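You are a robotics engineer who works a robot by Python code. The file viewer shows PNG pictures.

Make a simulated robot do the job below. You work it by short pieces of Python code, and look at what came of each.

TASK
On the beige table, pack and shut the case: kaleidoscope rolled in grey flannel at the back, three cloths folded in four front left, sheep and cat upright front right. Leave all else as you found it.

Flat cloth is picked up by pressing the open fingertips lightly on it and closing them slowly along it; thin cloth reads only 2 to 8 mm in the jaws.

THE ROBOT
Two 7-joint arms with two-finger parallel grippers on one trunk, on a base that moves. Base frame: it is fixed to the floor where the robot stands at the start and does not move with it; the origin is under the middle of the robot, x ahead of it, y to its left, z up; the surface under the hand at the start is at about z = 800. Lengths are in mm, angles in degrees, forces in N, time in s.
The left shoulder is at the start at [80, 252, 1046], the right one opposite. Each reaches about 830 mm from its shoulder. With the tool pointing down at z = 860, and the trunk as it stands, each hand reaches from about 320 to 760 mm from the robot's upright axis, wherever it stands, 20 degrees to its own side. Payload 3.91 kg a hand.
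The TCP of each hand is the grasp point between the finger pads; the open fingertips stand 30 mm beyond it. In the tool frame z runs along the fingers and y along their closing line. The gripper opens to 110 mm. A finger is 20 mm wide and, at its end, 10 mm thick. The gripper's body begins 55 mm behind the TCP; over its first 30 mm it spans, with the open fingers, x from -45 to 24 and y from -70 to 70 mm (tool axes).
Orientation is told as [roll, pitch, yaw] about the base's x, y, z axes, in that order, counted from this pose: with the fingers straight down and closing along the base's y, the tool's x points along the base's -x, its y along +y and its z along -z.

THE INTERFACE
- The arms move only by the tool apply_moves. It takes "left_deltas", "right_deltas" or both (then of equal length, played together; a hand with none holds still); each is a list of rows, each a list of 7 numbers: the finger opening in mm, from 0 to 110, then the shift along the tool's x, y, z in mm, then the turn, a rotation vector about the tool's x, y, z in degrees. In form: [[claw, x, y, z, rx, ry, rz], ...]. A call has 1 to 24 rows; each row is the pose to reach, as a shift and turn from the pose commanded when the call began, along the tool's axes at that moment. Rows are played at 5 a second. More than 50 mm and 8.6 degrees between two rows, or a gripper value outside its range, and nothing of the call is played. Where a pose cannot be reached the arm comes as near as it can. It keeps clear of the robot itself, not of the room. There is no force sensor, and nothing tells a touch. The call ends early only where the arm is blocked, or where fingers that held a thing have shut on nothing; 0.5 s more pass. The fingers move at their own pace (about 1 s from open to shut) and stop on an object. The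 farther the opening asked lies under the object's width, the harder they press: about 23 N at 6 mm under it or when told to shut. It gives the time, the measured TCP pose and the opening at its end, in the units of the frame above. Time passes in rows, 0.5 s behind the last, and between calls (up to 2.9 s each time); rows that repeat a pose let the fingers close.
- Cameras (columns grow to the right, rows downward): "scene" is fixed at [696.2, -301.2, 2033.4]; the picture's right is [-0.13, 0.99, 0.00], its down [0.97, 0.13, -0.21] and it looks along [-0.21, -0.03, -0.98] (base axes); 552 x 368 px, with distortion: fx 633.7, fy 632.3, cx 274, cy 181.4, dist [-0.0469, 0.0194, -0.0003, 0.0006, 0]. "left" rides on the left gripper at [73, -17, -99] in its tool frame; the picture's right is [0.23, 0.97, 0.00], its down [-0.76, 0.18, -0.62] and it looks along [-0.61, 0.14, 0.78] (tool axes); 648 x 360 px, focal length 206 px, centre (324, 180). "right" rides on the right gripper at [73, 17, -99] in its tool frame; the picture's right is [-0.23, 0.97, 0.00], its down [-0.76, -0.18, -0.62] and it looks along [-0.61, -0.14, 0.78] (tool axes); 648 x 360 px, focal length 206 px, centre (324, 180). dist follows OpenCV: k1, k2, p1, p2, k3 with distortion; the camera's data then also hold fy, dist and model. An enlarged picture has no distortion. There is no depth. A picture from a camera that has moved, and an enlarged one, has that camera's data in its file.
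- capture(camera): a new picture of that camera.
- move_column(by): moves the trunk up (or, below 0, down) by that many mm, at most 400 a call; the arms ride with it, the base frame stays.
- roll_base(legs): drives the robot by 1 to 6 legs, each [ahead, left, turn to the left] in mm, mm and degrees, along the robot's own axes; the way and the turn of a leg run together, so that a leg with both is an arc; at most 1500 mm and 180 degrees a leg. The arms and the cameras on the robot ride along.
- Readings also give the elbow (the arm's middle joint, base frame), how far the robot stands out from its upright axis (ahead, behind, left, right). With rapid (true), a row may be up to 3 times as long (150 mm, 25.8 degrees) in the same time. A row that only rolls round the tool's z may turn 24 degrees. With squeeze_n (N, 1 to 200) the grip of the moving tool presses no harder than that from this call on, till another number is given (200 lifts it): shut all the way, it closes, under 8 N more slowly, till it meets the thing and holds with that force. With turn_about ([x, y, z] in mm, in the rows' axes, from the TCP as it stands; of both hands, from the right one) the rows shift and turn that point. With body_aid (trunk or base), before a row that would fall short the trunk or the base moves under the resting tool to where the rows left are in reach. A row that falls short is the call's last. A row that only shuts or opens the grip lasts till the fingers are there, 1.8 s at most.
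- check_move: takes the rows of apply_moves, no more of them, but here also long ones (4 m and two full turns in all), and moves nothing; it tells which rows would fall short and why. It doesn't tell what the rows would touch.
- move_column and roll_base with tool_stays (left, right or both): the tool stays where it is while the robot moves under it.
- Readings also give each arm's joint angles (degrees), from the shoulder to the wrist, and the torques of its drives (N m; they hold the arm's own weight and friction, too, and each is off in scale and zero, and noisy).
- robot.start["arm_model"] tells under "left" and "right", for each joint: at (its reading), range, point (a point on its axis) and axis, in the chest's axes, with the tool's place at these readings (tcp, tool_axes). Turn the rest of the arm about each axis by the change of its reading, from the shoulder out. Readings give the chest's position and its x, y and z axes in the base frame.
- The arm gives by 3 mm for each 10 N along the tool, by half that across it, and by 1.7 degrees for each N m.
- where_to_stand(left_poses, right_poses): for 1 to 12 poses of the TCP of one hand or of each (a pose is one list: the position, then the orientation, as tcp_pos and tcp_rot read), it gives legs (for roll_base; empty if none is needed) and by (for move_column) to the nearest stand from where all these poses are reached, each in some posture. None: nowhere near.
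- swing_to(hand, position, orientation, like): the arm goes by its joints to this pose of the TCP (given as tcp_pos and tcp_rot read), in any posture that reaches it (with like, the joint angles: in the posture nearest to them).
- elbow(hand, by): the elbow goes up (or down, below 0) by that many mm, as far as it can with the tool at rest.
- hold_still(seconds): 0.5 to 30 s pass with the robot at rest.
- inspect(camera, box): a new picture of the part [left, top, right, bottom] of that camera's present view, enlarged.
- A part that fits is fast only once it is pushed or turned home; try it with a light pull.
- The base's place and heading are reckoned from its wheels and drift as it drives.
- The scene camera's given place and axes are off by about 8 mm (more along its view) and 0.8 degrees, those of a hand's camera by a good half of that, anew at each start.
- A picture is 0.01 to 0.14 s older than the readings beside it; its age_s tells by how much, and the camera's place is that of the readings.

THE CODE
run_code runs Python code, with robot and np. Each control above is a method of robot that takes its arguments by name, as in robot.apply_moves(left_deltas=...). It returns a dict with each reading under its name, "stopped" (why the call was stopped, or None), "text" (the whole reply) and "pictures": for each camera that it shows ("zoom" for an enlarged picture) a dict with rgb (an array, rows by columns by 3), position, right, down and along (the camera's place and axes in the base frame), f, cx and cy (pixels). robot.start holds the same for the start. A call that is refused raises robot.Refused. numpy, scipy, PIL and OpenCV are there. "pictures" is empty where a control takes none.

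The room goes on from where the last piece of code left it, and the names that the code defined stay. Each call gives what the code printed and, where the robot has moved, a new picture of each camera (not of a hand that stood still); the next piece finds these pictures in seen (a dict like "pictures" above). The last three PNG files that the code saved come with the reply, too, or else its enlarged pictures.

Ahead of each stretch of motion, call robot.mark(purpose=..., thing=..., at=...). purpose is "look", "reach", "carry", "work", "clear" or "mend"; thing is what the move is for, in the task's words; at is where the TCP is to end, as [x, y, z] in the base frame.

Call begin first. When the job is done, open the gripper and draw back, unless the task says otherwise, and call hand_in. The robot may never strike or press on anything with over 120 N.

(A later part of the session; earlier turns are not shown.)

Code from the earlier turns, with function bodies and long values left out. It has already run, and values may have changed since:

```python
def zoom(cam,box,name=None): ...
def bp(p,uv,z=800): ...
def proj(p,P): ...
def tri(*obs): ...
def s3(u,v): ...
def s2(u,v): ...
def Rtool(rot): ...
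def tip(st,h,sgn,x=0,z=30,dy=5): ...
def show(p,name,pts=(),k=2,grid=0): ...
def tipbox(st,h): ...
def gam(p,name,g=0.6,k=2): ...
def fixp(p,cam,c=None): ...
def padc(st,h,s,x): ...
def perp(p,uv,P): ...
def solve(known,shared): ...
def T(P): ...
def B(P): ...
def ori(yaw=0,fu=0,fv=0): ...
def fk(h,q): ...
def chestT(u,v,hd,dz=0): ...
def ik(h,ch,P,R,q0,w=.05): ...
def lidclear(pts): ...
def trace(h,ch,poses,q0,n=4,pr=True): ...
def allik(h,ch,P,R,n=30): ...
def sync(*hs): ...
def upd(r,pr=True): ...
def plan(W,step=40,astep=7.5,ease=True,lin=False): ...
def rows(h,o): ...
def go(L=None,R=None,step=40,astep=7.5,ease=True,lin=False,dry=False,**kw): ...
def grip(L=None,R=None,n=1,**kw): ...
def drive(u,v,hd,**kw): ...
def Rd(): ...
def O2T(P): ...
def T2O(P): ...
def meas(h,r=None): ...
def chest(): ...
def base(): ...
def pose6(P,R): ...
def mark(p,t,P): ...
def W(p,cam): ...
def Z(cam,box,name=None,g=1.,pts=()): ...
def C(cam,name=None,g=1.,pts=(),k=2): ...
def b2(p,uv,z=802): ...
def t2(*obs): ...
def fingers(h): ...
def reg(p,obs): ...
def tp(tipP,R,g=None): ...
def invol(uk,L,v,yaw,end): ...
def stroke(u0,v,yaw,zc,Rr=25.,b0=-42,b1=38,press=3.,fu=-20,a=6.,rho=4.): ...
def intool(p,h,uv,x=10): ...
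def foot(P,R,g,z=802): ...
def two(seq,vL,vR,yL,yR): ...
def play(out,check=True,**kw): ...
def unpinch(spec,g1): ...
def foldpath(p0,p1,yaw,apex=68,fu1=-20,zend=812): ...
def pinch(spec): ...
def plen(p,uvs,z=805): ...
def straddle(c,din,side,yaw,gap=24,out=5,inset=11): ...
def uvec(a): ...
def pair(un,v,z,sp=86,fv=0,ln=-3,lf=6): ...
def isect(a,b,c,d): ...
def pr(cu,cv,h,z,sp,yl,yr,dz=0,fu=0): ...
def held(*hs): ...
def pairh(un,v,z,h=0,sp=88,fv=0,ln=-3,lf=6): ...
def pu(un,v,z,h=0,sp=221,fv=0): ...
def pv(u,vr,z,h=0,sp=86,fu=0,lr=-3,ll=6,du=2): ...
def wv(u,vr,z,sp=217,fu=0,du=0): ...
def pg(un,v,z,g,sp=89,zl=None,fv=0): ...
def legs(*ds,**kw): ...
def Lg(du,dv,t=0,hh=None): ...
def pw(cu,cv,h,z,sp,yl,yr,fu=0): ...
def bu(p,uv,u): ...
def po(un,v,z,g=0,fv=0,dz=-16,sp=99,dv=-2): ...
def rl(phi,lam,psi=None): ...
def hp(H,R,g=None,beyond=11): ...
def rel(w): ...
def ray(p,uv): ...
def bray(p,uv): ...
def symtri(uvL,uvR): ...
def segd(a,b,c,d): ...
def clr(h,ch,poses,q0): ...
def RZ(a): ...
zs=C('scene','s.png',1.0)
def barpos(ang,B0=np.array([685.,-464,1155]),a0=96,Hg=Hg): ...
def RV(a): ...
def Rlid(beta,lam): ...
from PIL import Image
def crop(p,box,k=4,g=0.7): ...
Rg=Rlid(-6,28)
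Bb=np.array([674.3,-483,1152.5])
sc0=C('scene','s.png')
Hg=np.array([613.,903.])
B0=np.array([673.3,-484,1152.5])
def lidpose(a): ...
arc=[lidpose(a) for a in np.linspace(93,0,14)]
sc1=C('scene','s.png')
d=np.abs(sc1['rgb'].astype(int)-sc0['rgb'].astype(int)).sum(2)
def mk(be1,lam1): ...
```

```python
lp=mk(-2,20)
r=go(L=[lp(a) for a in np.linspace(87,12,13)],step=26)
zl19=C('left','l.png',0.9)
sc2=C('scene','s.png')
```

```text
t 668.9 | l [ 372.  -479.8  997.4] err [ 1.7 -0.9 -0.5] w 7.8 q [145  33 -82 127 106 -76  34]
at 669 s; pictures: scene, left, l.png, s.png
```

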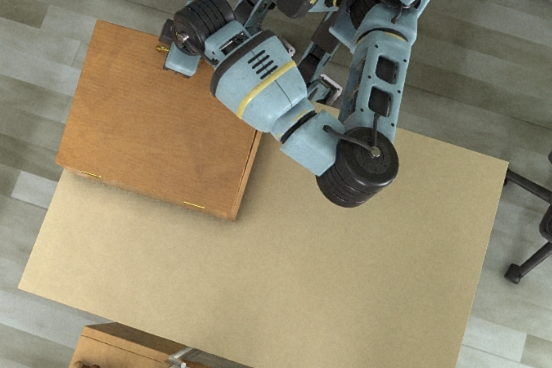

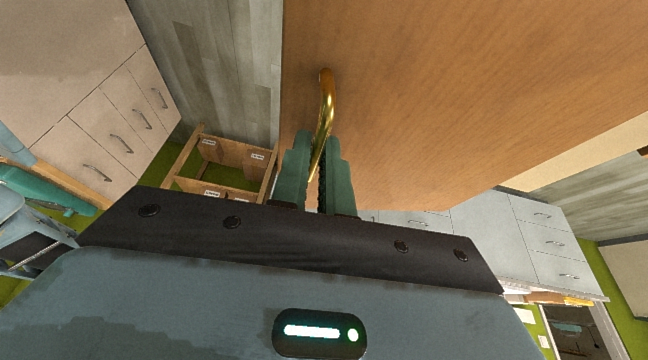

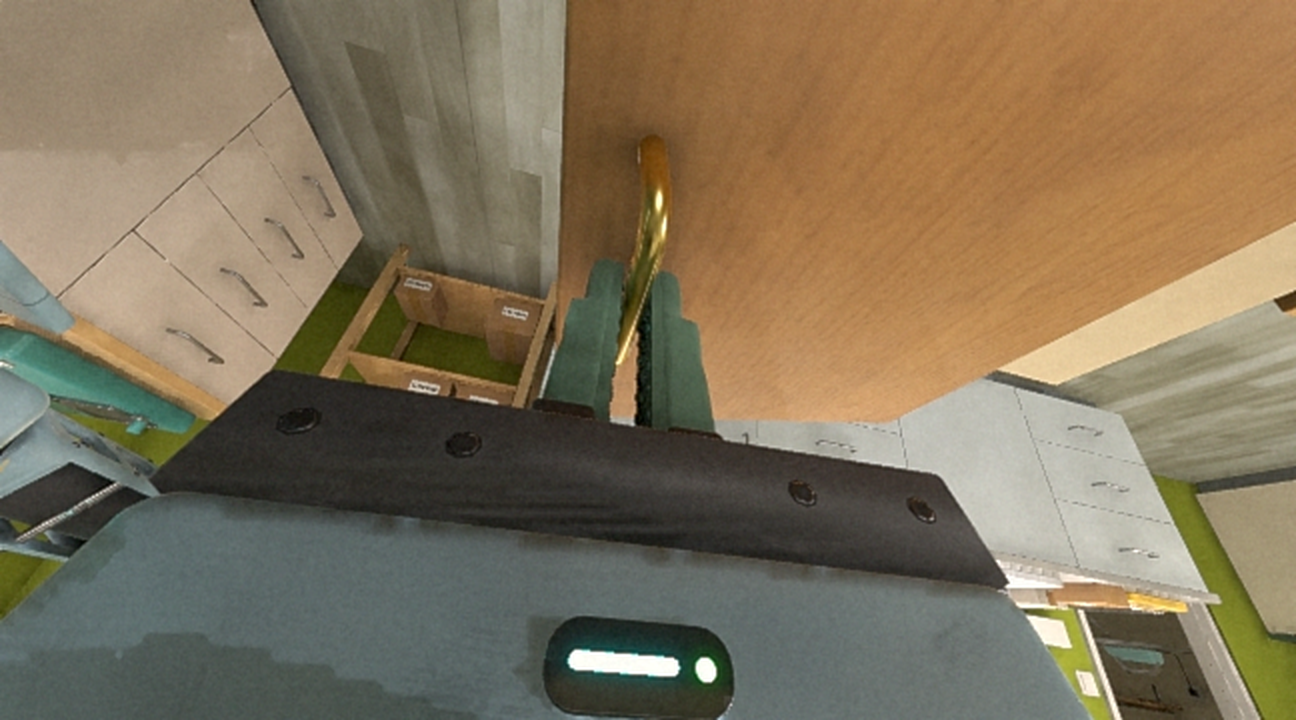

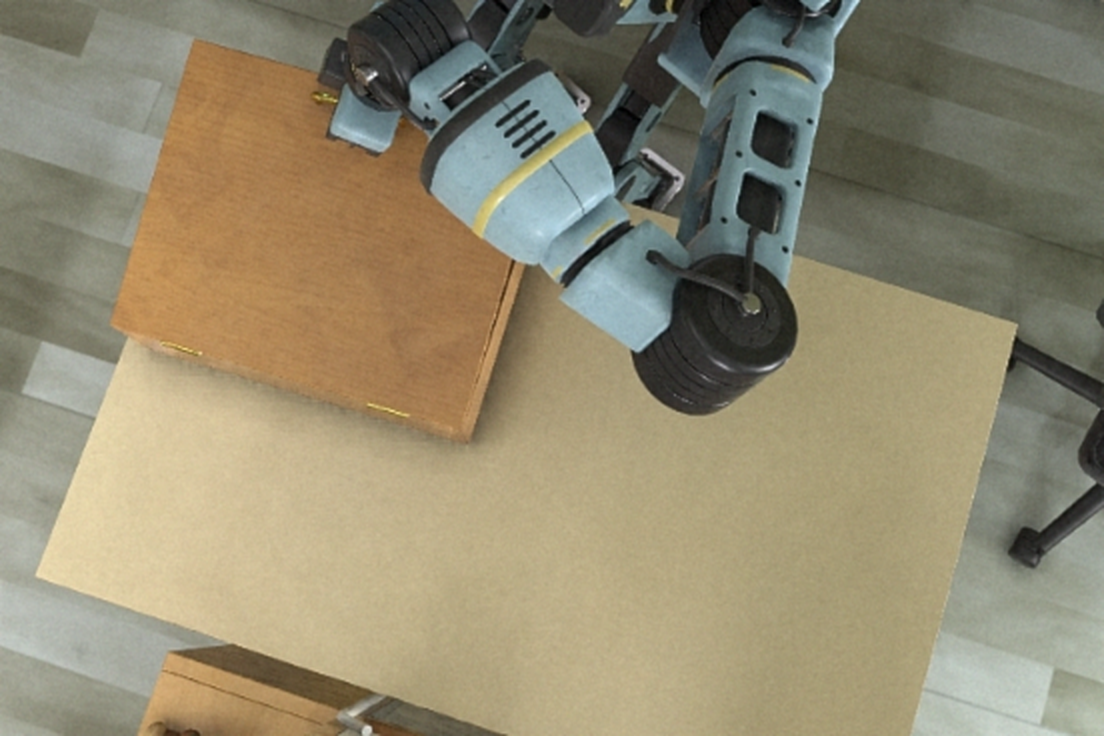

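```python
zs4=Z('scene',[140,165,260,245],'s2.png')
Image.fromarray(np.vstack([np.hstack([crop(p,(205,195,255,235),10,0.8) for p in (zs,sc2)]),np.hstack([crop(p,(45,145,95,185),10,0.8) for p in (zs,sc2)])])).save('cmp.png')
```

```text
at 669 s; pictures: s2.png, cmp.png
```

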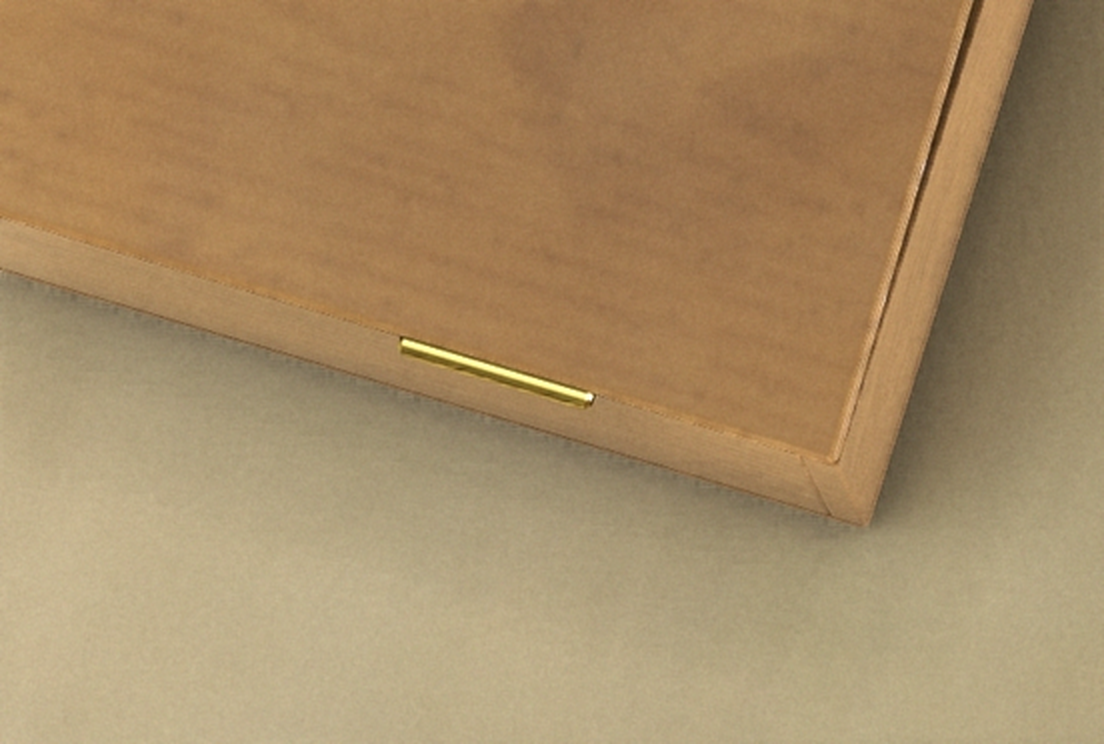

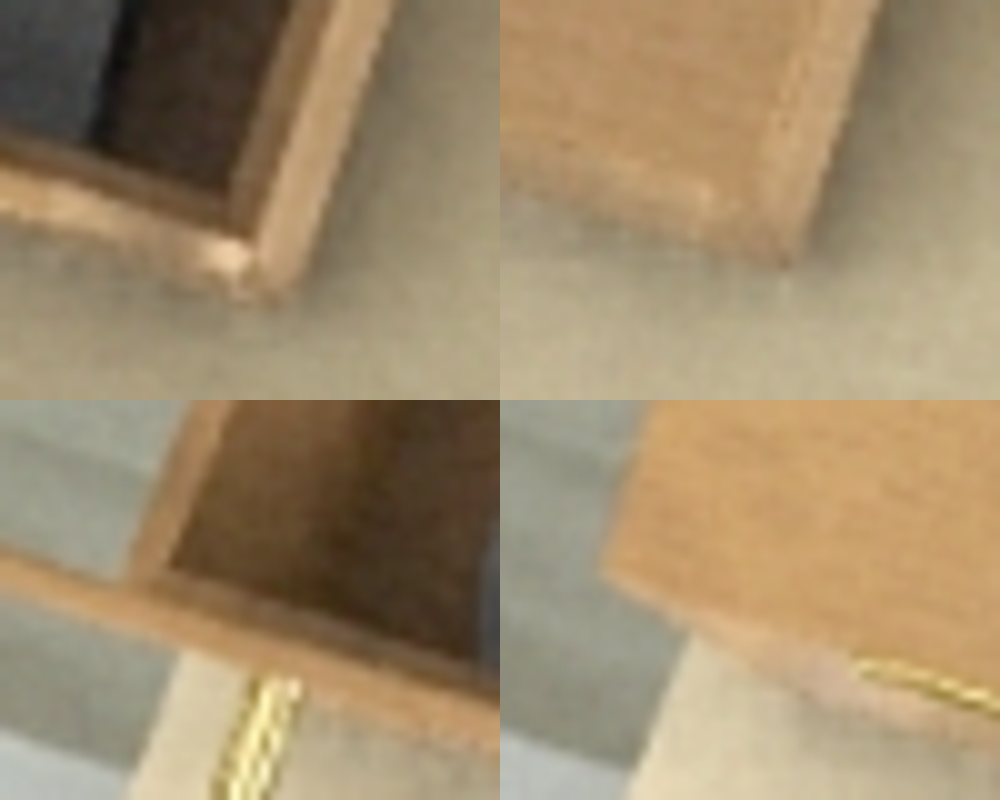

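```python
Re=Rlid(-1.5,19.5)
print('bar now',meas('left')[0]+14*meas('left')[1][:,2])
r=go(L=[hp([367,-484,966],Re,0,16),hp([363,-484,946],Re,0,16),hp([361.5,-484,932],Re,0,16)],step=9)
zl20=C('left','l.png',0.9)
zs5=Z('scene',[40,10,300,230],'s.png')
```

```text
bar now [ 371.5 -484.9  984.4]
t 670.6 | l [ 361.3 -480.1  949.4] err [-0.5 -0.8  4.2] w 7.8 q [141  31 -86 131  98 -73  38]
at 671 s; pictures: scene, left, l.png, s.png
```

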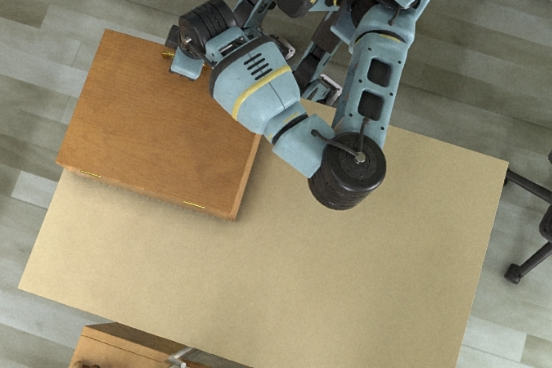

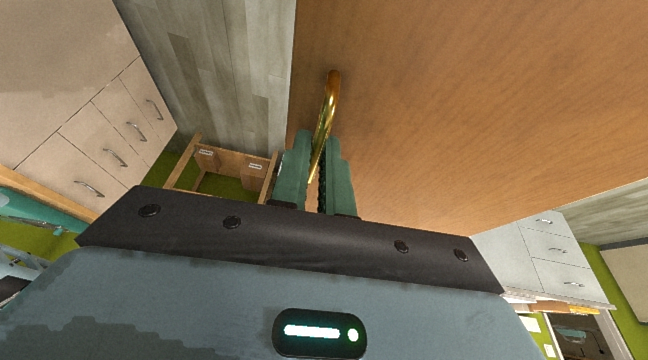

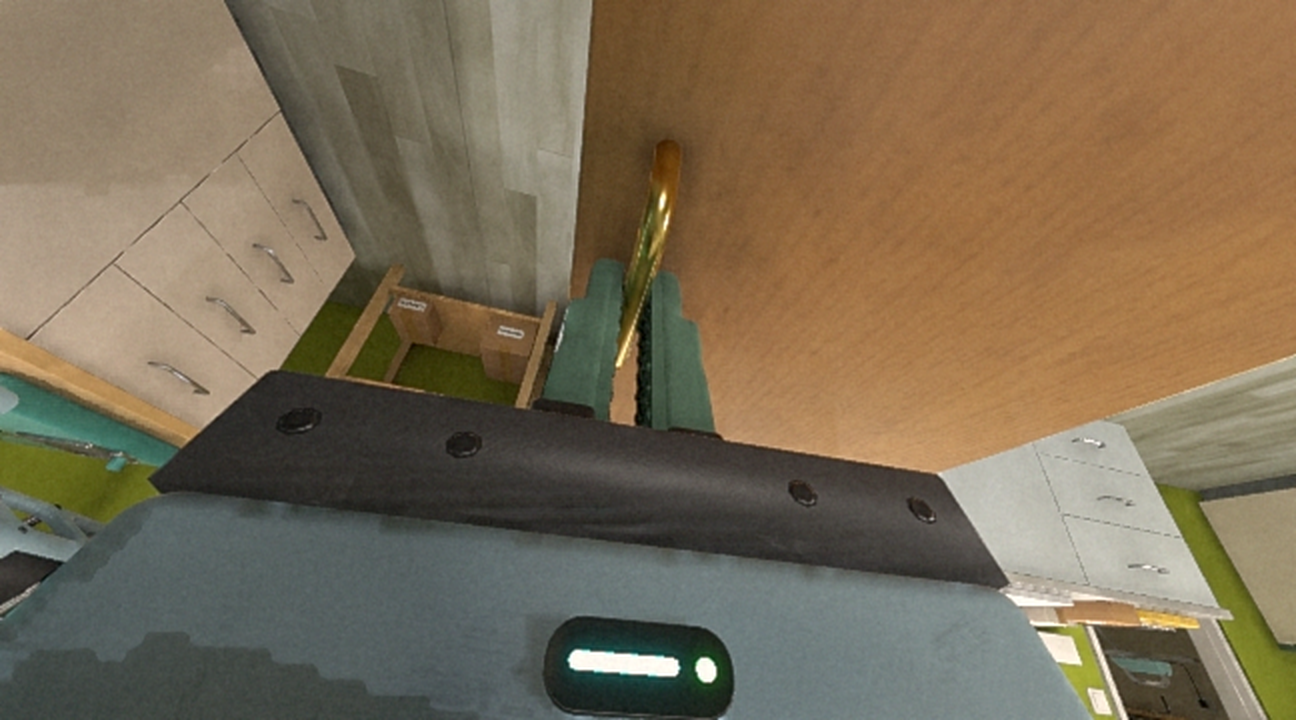

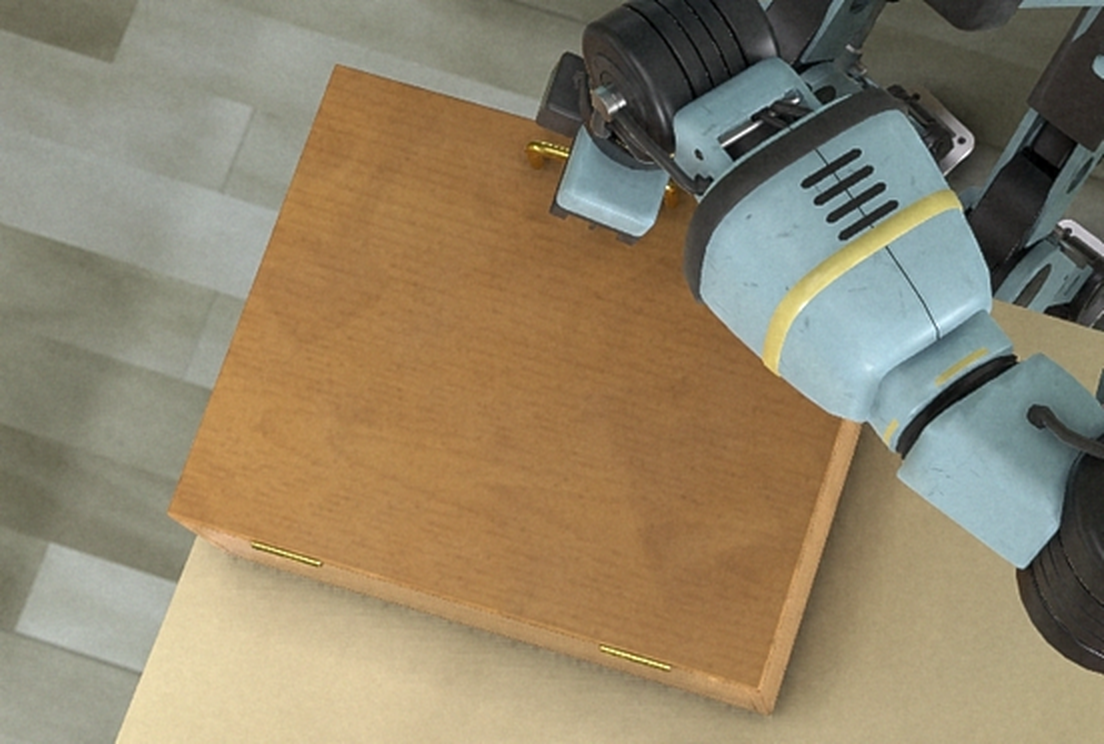

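```python
zr5=C('right','r.png',0.9,pts=[[331,-648,900],[331,-303,900],[604,-648,900]])
zs6=Z('scene',[215,130,275,225],'s.png')
print(b2(zs5,(337,65),907),b2(zs5,(168,513),907),b2(zs5,(757,688),907))
```

```text
[ 349.8 -644.2  907. ] [ 623.  -637.7  907. ] [ 614.1 -300.7  907. ]
at 671 s; pictures: r.png, s.png
```

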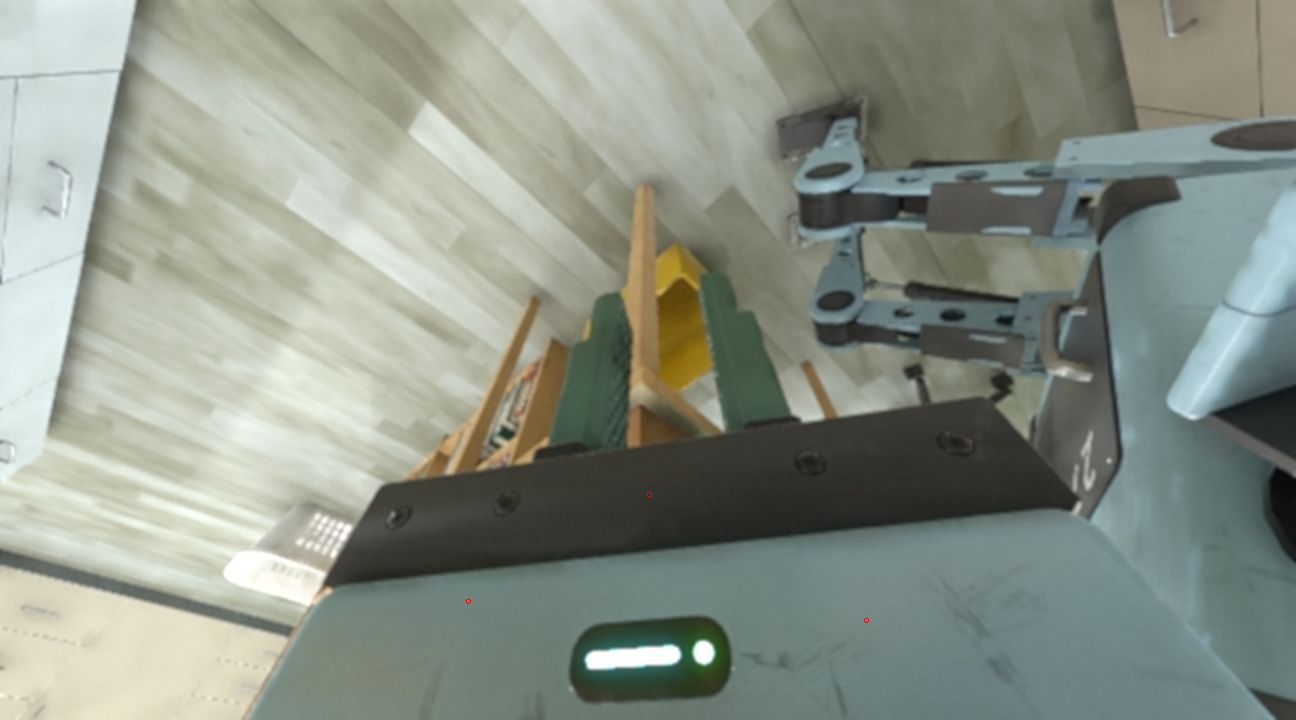

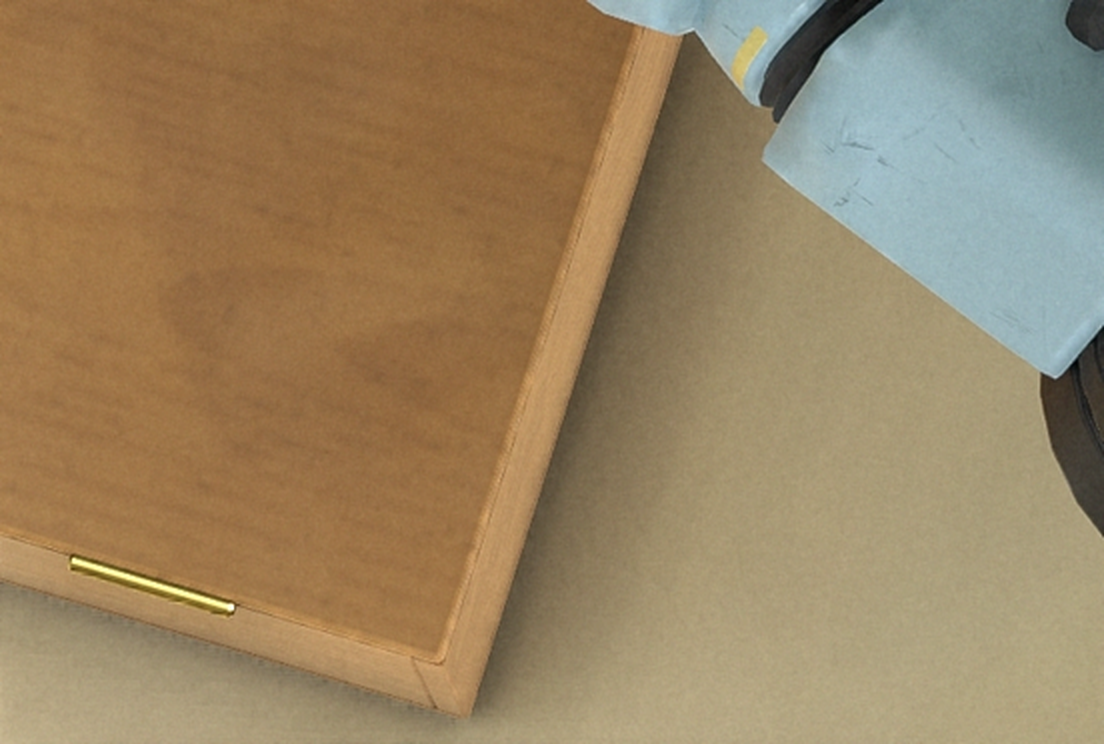

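```python
Rend=RZ(10)@Rlid(0,22)
mark('clear','lid of the case',hp([430,-215,1000],Rend,60,16)[0])
p1=hp([361.3,-484,936],Re,0,16)
r=play({'left':[(p1[0],Re,0),(p1[0],Re,22),(p1[0],Re,34)]})
r=go(L=[hp([363,-472,985],Re,40,16),hp([390,-380,1010],RZ(4)@Re,50,16),hp([430,-215,1000],Rend,60,16)],step=38)
zl21=C('left','l.png',0.9)
zs7=Z('scene',[40,10,300,230],'s.png')
```

```text
t 671.7 | l [ 361.3 -480.3  948.9] err [-0.4 -1.  -0.3] w 33.5 q [141  31 -86 130  98 -74  38]
t 674.2 | l [ 428.4 -210.1 1012.7] err [-0.7 -0.3 -0.3] w 59.7 q [144  90 -70 142 122 -92   4]
at 674 s; pictures: scene, left, l.png, s.png
```

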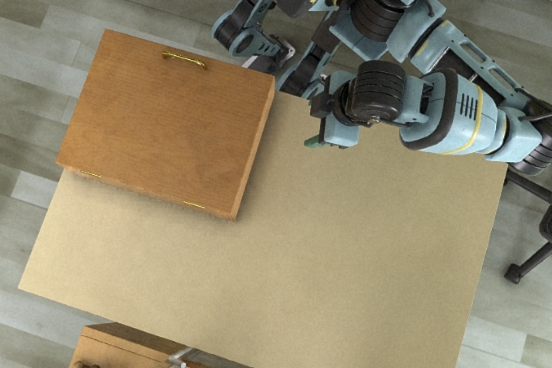

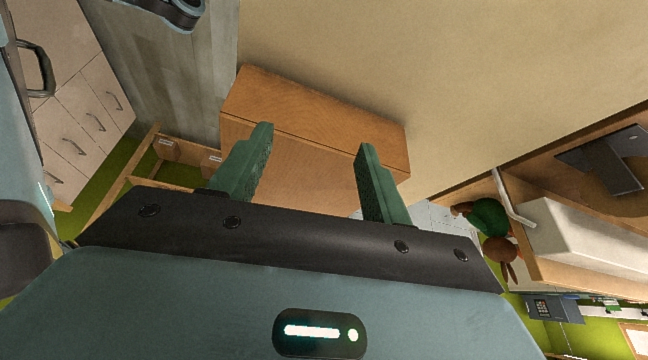

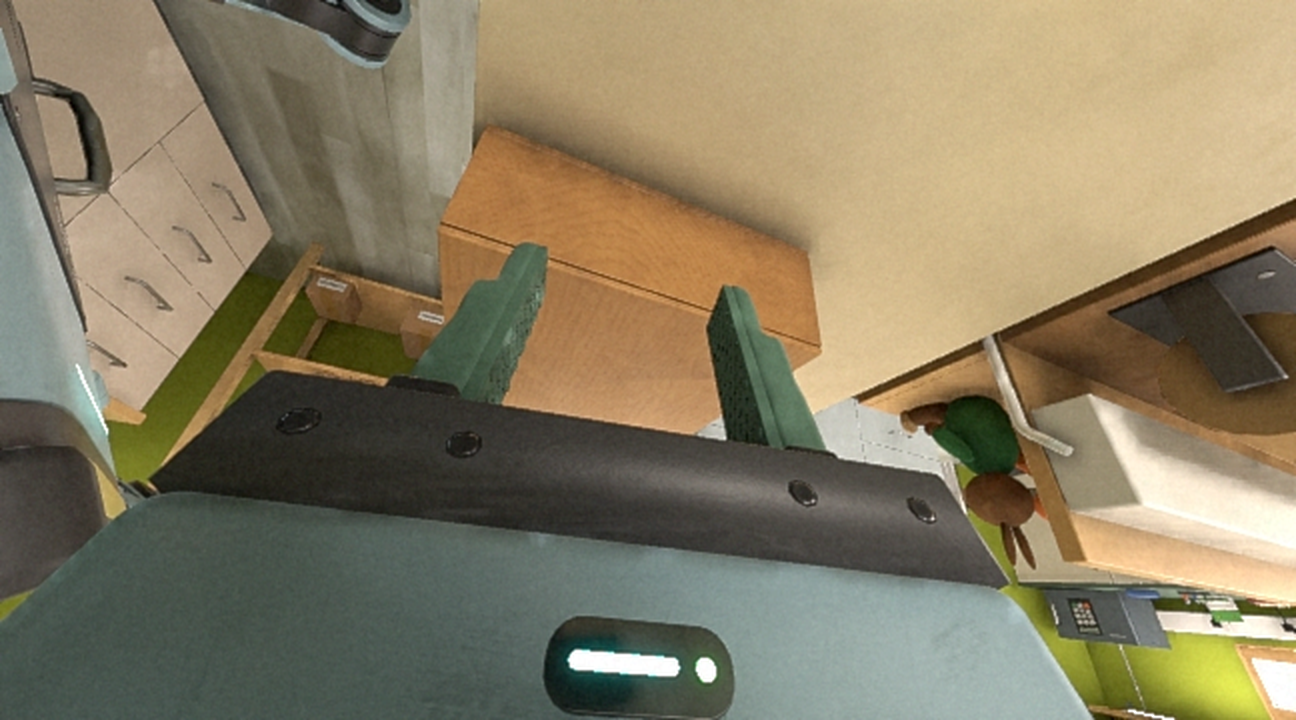

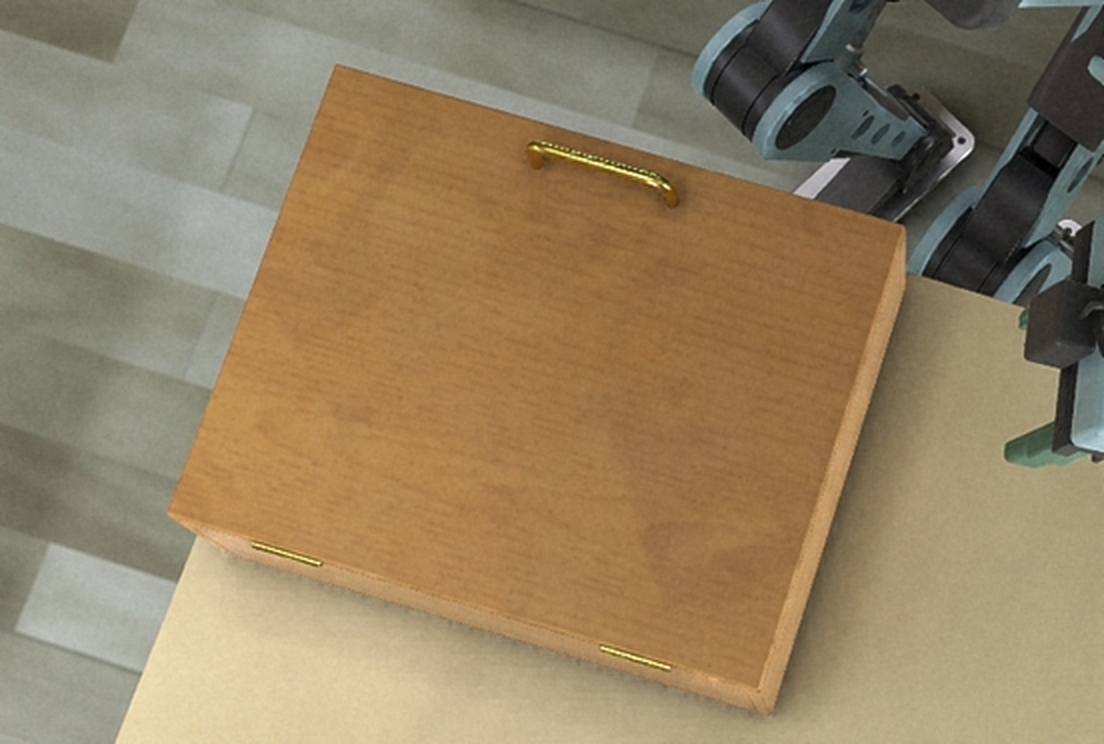

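```python
z_=Z('left',[210,50,420,190],'lz.png',0.9)
now=C('scene','s.png')
Image.fromarray(np.hstack([robot.start['pictures']['scene']['rgb'],now['rgb']])).save('cmp.png')
```

```text
at 674 s; pictures: lz.png, s.png, cmp.png
```

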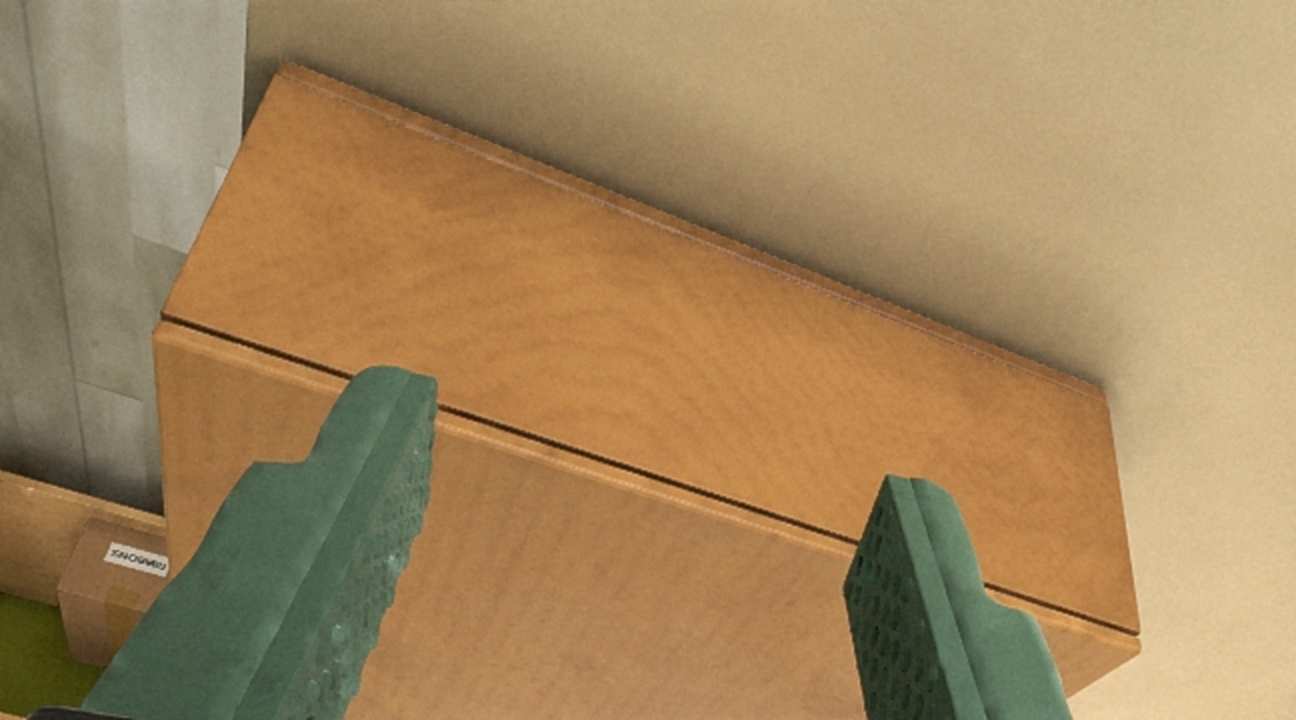

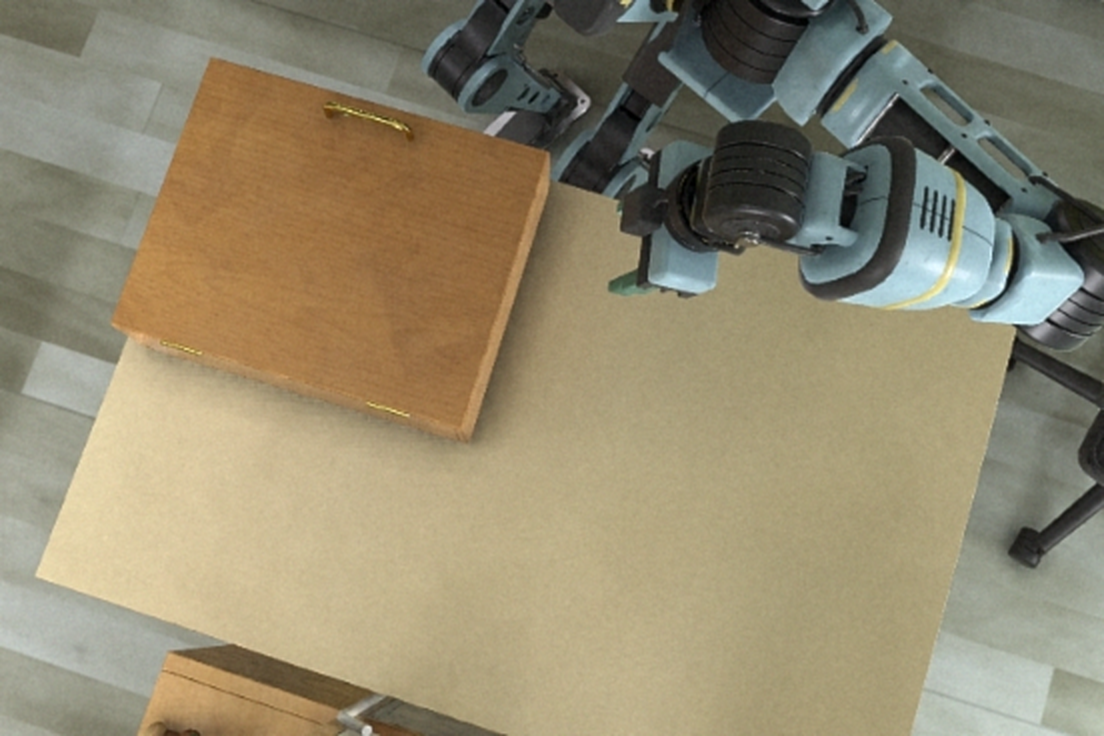

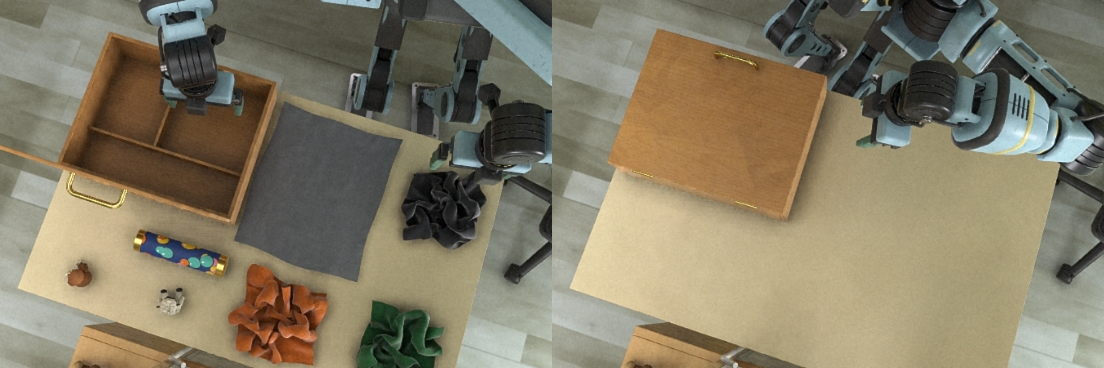

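Request:
hand_in()

```text
Handed in.
```

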